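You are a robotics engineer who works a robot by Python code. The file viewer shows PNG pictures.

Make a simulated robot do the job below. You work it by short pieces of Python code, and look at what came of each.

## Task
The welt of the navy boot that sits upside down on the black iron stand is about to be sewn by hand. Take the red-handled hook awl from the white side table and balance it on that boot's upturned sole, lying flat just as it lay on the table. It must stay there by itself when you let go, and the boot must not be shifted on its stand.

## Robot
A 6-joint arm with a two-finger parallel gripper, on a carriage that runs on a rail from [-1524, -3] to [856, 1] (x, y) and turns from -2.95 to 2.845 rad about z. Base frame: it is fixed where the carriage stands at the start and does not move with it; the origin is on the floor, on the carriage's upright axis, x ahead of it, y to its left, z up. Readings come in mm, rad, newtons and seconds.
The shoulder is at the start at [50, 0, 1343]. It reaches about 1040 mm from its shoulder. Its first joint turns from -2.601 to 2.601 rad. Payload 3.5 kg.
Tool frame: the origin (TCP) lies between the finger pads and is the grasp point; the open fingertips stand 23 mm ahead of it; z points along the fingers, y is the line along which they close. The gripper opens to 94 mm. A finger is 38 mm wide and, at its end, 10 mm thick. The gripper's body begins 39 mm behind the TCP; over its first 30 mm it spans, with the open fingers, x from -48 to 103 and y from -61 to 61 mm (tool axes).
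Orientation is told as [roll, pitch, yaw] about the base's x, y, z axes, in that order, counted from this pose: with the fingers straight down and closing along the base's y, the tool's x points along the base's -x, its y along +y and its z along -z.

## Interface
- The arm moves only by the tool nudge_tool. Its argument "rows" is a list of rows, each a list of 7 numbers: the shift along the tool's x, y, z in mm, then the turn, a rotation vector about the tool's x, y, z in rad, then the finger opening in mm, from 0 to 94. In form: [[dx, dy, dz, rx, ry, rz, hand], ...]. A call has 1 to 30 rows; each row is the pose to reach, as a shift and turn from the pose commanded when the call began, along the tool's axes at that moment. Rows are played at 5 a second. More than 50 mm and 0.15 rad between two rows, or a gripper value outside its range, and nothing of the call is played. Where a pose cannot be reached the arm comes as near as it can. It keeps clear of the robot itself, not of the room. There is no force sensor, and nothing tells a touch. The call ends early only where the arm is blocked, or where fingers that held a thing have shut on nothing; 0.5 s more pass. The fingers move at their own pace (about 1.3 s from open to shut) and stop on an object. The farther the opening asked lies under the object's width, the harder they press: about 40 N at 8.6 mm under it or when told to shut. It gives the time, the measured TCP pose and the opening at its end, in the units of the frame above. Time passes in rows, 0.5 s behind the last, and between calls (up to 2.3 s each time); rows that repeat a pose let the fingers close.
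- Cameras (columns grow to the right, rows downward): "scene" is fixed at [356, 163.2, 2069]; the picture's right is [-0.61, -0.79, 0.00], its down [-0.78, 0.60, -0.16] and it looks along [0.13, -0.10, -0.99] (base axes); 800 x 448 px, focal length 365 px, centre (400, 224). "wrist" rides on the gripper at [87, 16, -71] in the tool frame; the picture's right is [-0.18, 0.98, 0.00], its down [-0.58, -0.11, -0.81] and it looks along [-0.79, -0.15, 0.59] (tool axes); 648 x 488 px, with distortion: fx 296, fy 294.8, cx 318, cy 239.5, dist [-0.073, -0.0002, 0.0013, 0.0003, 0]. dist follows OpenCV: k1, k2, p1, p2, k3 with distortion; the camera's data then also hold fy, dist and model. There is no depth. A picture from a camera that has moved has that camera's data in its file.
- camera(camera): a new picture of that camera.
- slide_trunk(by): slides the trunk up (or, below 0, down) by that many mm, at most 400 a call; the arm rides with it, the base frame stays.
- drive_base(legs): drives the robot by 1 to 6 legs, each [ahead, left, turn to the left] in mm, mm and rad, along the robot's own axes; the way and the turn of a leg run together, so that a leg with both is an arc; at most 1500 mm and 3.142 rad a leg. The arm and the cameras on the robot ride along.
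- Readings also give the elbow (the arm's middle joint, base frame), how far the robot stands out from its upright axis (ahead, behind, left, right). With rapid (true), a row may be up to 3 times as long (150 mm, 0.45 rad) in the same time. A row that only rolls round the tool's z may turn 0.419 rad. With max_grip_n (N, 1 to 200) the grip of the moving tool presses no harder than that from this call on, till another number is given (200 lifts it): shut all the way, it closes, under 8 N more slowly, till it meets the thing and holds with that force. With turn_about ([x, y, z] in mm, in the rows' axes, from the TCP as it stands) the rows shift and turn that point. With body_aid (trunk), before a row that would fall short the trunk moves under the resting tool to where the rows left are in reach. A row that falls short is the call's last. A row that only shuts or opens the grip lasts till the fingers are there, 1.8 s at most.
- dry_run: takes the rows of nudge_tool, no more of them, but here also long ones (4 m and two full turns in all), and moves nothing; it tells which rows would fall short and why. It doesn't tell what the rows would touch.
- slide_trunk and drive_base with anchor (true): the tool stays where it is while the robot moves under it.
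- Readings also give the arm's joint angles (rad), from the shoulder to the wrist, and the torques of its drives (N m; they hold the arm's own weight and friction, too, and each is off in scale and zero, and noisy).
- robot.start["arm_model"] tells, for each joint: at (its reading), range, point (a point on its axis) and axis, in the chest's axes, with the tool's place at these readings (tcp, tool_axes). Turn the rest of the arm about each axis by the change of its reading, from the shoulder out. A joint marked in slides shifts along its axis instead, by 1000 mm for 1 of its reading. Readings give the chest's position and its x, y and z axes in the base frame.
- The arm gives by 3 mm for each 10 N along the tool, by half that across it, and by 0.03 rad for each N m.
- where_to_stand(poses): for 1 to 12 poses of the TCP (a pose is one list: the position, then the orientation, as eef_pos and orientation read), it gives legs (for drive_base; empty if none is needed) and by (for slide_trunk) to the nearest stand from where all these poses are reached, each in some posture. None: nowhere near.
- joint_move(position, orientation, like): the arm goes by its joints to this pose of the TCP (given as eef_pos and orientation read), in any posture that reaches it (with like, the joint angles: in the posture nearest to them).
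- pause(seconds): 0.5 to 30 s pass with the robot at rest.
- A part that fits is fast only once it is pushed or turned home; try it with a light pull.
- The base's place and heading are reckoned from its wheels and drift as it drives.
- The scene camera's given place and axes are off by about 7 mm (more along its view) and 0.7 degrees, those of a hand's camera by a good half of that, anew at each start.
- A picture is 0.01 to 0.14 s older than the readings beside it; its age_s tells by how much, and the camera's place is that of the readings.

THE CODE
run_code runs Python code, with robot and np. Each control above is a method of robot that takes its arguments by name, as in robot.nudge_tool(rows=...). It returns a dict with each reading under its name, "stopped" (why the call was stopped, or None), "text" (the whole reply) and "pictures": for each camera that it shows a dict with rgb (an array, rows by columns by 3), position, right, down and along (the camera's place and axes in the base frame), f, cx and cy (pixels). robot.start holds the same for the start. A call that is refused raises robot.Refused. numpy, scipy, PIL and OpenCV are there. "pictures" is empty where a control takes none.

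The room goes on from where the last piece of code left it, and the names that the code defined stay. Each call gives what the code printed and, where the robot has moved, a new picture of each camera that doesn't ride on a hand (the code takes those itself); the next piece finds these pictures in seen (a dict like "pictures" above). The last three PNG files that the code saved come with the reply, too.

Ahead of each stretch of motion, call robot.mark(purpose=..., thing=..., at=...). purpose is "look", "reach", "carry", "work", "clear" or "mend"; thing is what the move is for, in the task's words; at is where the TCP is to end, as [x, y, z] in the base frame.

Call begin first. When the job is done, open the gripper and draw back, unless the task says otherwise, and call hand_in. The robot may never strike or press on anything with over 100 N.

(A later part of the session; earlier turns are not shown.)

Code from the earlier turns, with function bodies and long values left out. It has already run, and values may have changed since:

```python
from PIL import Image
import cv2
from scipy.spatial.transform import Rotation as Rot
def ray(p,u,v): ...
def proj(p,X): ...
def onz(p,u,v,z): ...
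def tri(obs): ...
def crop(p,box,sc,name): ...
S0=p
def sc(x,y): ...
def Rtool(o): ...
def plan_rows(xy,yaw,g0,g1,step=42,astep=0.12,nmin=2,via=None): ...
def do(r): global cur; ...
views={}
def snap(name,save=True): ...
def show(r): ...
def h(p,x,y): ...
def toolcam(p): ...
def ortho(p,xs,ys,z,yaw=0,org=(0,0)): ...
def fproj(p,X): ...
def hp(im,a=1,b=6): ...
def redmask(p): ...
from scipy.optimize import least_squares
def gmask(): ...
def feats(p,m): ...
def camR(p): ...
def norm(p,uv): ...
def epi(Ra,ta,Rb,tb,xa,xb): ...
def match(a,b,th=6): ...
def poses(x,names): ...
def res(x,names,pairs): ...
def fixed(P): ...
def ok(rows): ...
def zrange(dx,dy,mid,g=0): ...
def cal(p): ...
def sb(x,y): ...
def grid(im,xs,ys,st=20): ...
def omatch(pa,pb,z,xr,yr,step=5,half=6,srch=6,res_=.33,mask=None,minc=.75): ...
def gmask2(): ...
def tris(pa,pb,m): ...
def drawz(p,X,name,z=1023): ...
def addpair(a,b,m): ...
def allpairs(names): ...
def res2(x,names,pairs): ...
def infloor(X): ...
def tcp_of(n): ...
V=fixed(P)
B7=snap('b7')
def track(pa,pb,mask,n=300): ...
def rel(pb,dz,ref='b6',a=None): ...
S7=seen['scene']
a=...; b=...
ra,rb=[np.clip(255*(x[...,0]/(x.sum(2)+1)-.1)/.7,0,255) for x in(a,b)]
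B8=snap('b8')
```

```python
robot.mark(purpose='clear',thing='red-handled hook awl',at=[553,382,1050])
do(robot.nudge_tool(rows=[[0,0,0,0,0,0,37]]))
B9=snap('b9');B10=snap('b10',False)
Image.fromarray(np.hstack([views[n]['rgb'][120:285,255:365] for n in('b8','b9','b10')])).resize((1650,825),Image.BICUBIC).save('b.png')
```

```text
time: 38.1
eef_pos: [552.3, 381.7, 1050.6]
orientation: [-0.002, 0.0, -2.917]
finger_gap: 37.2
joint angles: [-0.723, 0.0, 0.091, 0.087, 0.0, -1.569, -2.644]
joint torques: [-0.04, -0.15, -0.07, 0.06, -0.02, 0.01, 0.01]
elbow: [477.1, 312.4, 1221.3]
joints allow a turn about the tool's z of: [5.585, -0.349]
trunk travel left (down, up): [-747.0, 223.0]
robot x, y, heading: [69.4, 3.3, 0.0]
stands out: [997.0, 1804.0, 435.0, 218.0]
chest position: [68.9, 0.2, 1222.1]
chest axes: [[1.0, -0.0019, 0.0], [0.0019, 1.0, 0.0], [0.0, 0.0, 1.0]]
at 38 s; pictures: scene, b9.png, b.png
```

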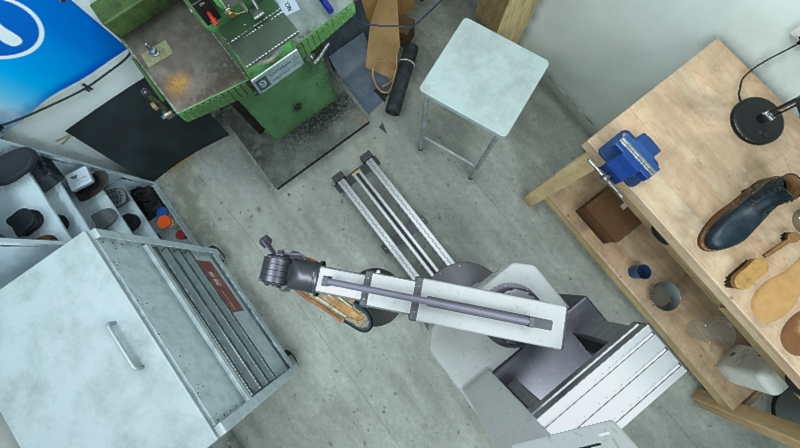

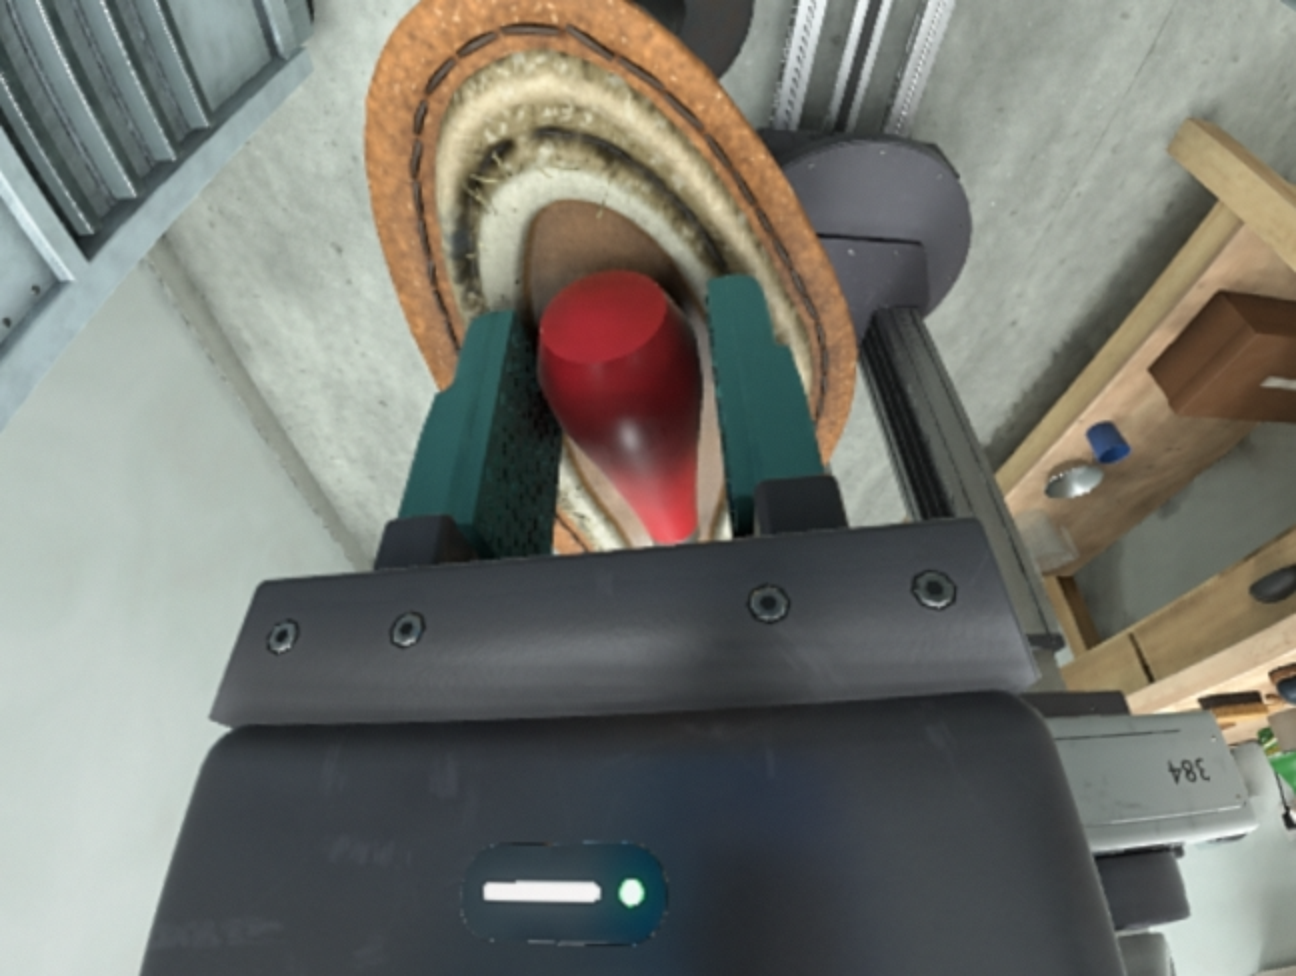

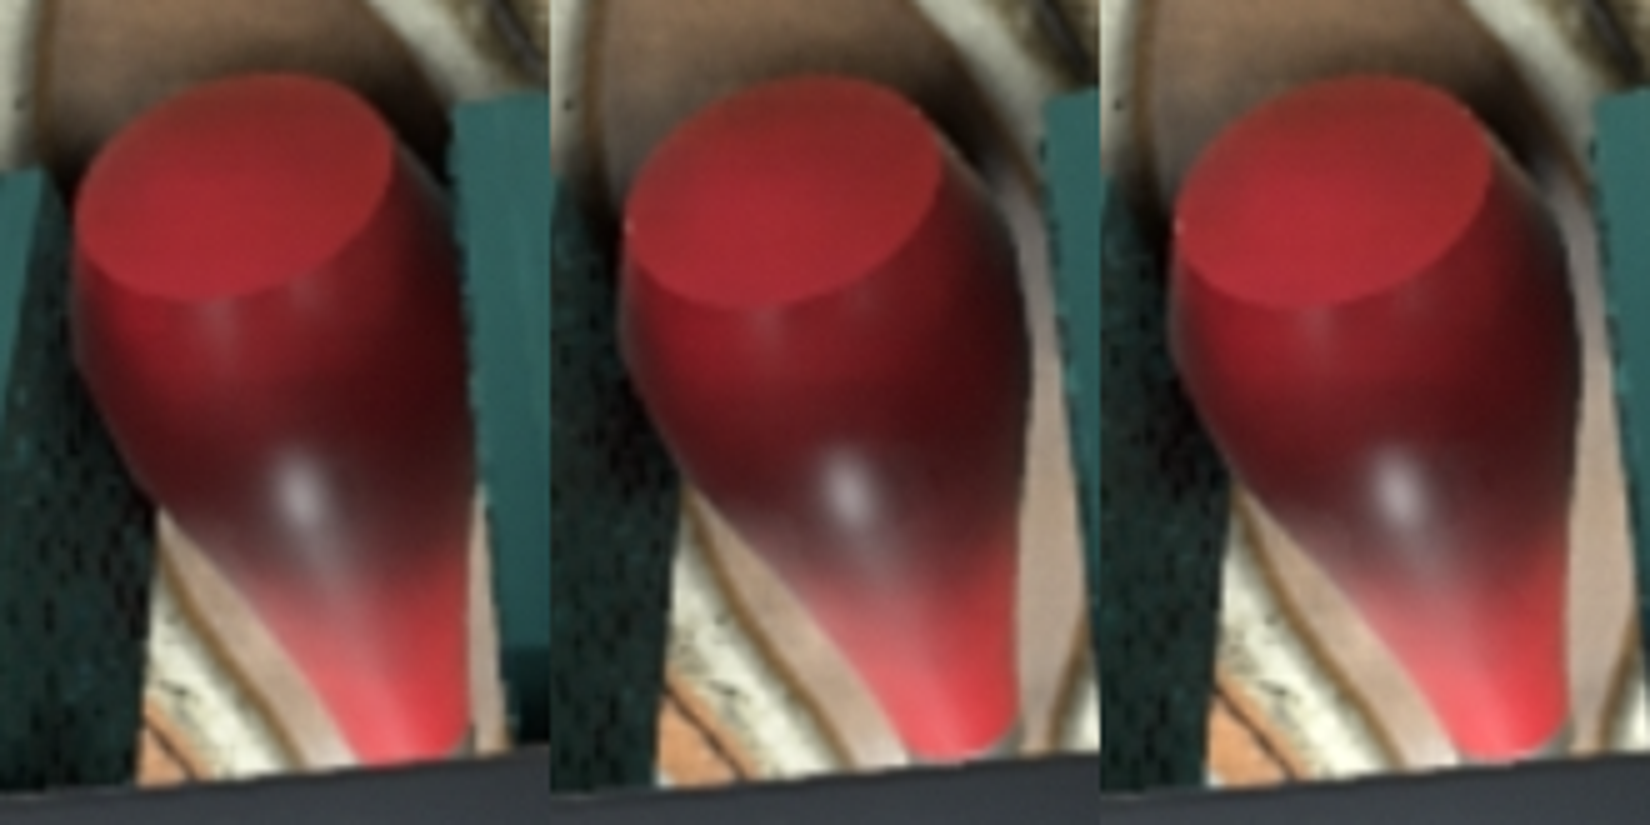

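```python
def cen(p):
    r=p['rgb'].astype(float)[130:185,255:365];m=r[...,0]>2.8*r[...,1];yy,xx=np.nonzero(m[:42]);return np.array([xx.mean(),yy.mean()])
robot.mark(purpose='clear',thing='red-handled hook awl',at=[553,382,1200])
do(robot.nudge_tool(rows=[[0,0,0,0,0,0,94]]))
B11=snap('b11');print(cen(B10),cen(B11))
if abs(cen(B10)[0]-cen(B11)[0])<2.5:
    do(robot.slide_trunk(by=150))
    B12=snap('b12')
```

```text
time: 39.4
eef_pos: [552.3, 381.7, 1050.6]
orientation: [-0.002, 0.0, -2.917]
finger_gap: 93.7
joint angles: [-0.723, 0.0, 0.091, 0.087, 0.0, -1.569, -2.644]
joint torques: [-0.05, -0.12, -0.26, 0.02, -0.02, -0.01, 0.0]
elbow: [477.1, 312.4, 1221.3]
joints allow a turn about the tool's z of: [5.585, -0.349]
trunk travel left (down, up): [-747.0, 223.0]
robot x, y, heading: [69.4, 3.3, 0.0]
stands out: [997.0, 1804.0, 446.0, 219.0]
chest position: [68.9, 0.2, 1222.1]
chest axes: [[1.0, -0.0019, 0.0], [0.0019, 1.0, 0.0], [0.0, 0.0, 1.0]]
[50.388 28.364] [50.734 28.235]
time: 41.4
eef_pos: [552.9, 380.8, 1200.9]
orientation: [-0.002, 0.0, -2.917]
finger_gap: 93.7
joint angles: [-0.723, 0.0, 0.091, 0.087, 0.0, -1.569, -2.644]
joint torques: [0.05, -0.08, 0.09, -0.13, -0.01, 0.02, -0.01]
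elbow: [476.5, 318.2, 1371.1]
trunk travel left (down, up): [-897.0, 73.0]
robot x, y, heading: [69.4, 3.3, 0.0]
stands out: [997.0, 1804.0, 446.0, 218.0]
chest position: [69.3, -0.7, 1372.5]
chest axes: [[1.0, -0.0019, 0.0], [0.0019, 1.0, 0.0001], [0.0, -0.0001, 1.0]]
at 41 s; pictures: scene, b11.png, b12.png
```

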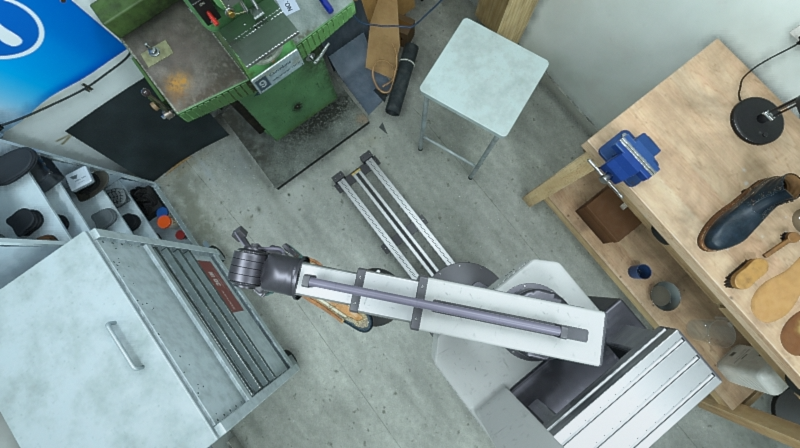

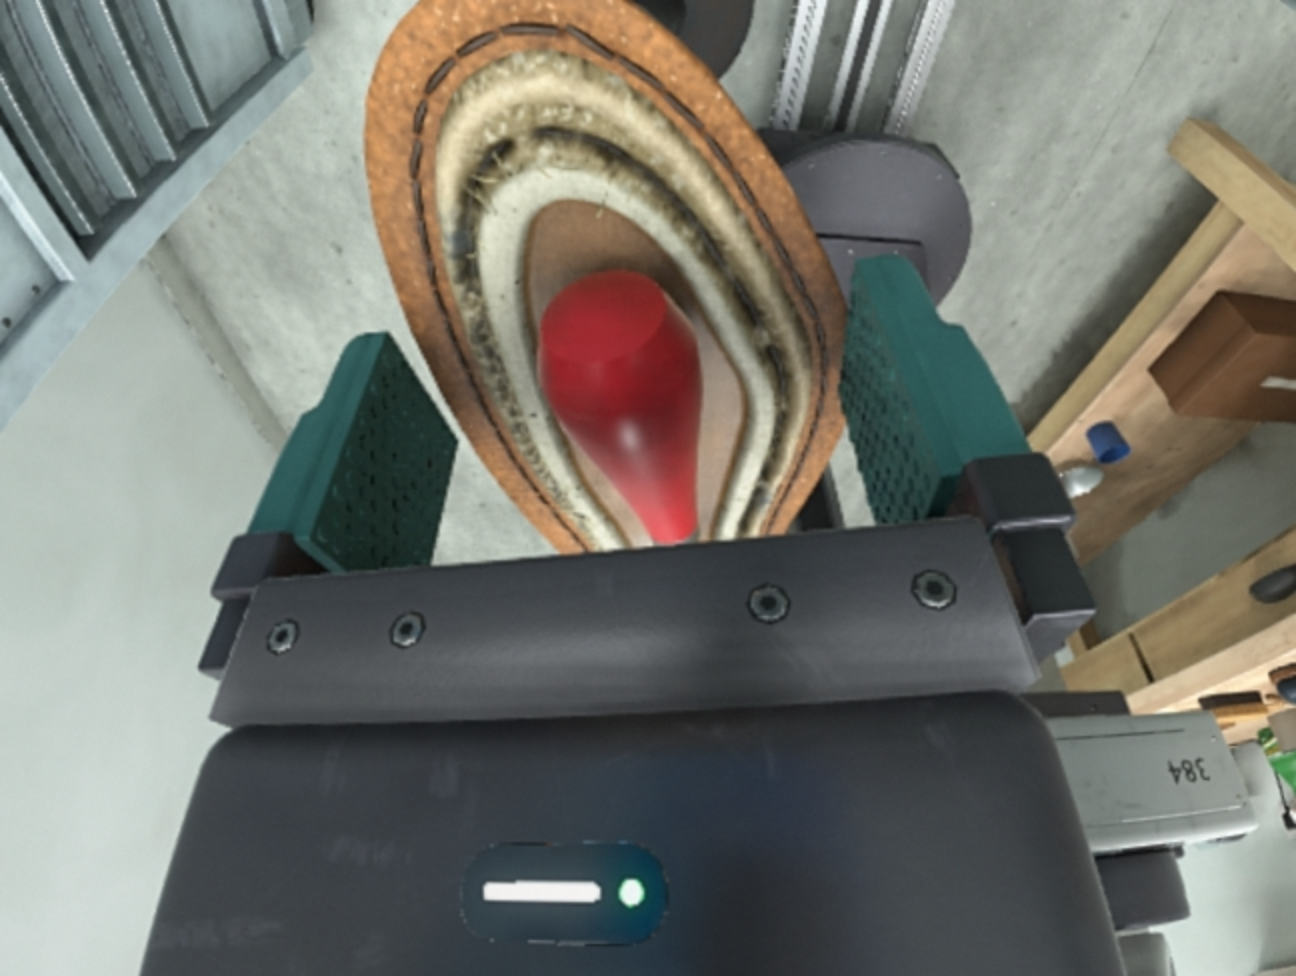

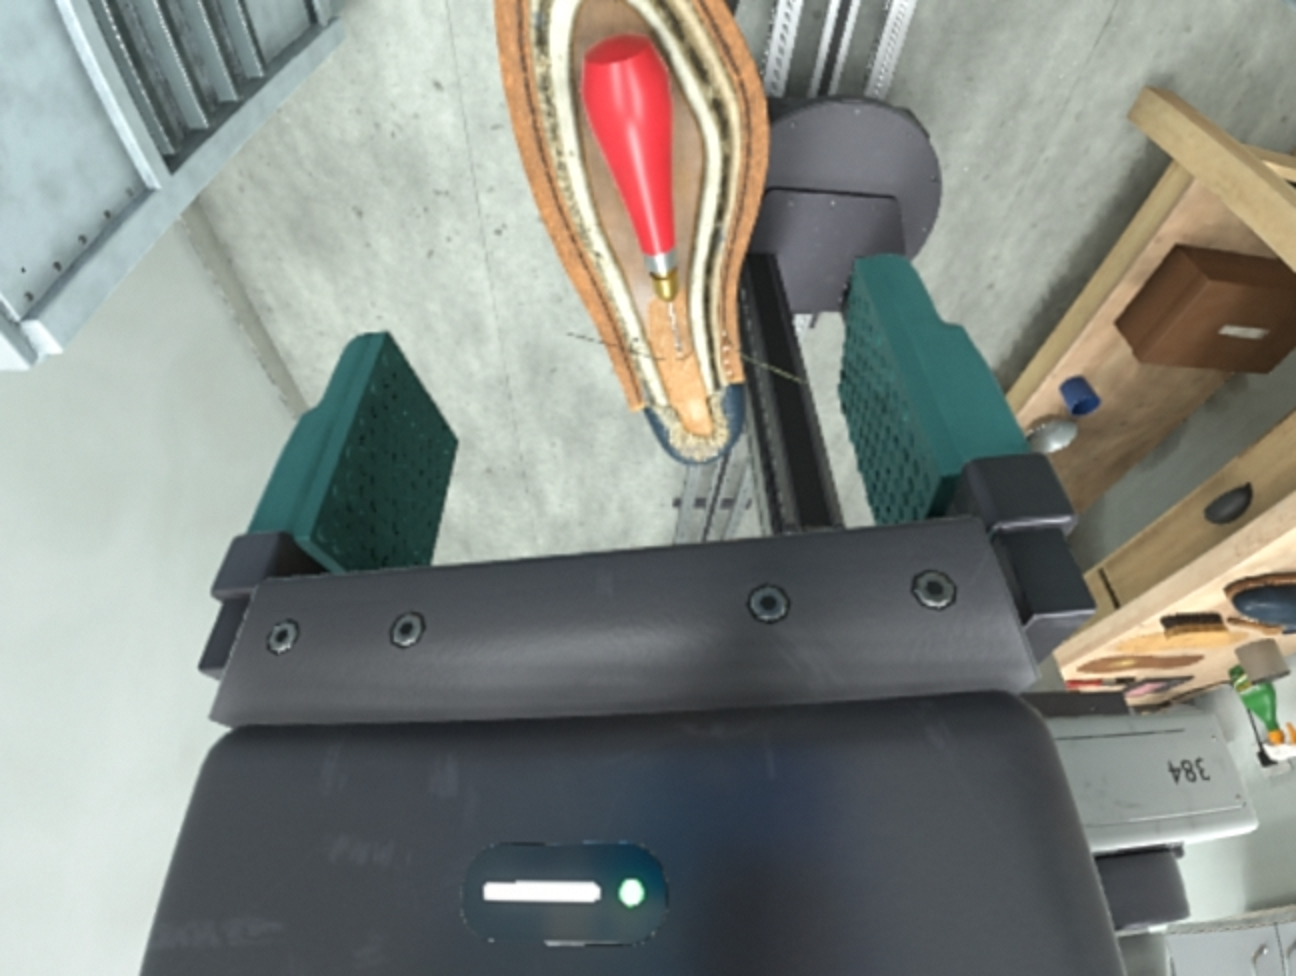

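```python
robot.pause(seconds=2)
B13=snap('b13',False)
S9=robot.camera(camera='scene')['pictures']['scene']
def shift(a,b,box):
    x0,y0,x1,y1=box;A,B=[cv2.cvtColor(p['rgb'],cv2.COLOR_RGB2GRAY)[y0:y1,x0:x1].astype(np.float32) for p in(a,b)]
    c,W=cv2.findTransformECC(A,B,np.eye(2,3,dtype=np.float32),cv2.MOTION_TRANSLATION);return round(c,3),W[:,2]
print('awl px',shift(B12,B13,(290,15,342,155)),'boot heel px',shift(S0,S9,(338,318,372,336)))
Image.fromarray(np.hstack([p['rgb'][0:240,235:400] for p in(B12,B13)])).resize((1320,960),Image.BICUBIC).save('a.png')
```

```text
awl px (0.982, array([0.161, 0.293], dtype=float32)) boot heel px (0.979, array([ 0.033, -0.175], dtype=float32))
at 43 s; pictures: scene, a.png
```

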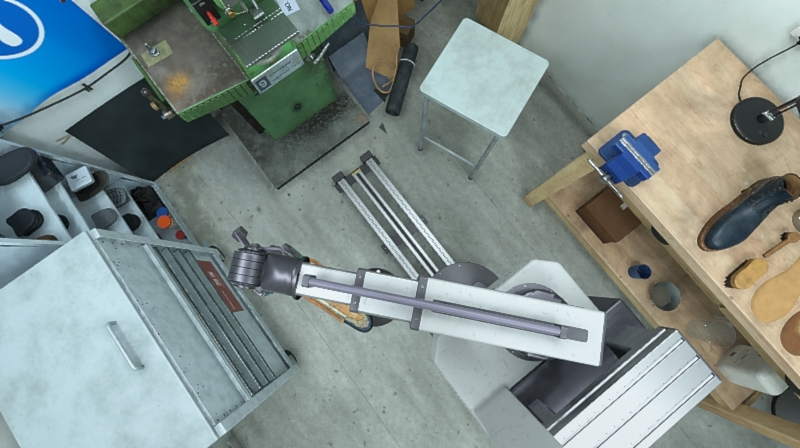

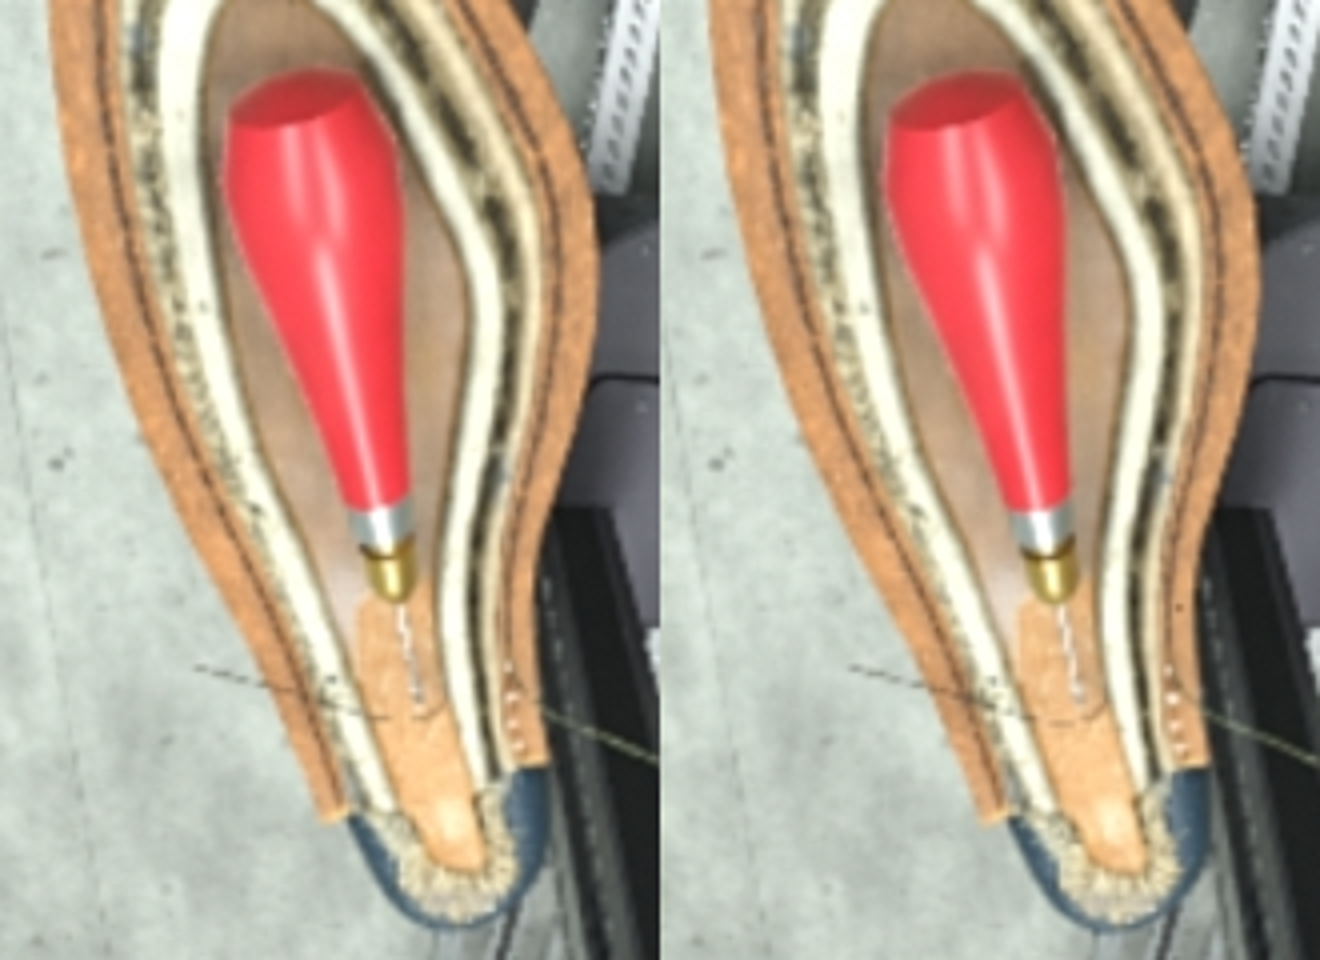

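Request:
hand_in()

```text
Handed in.
```

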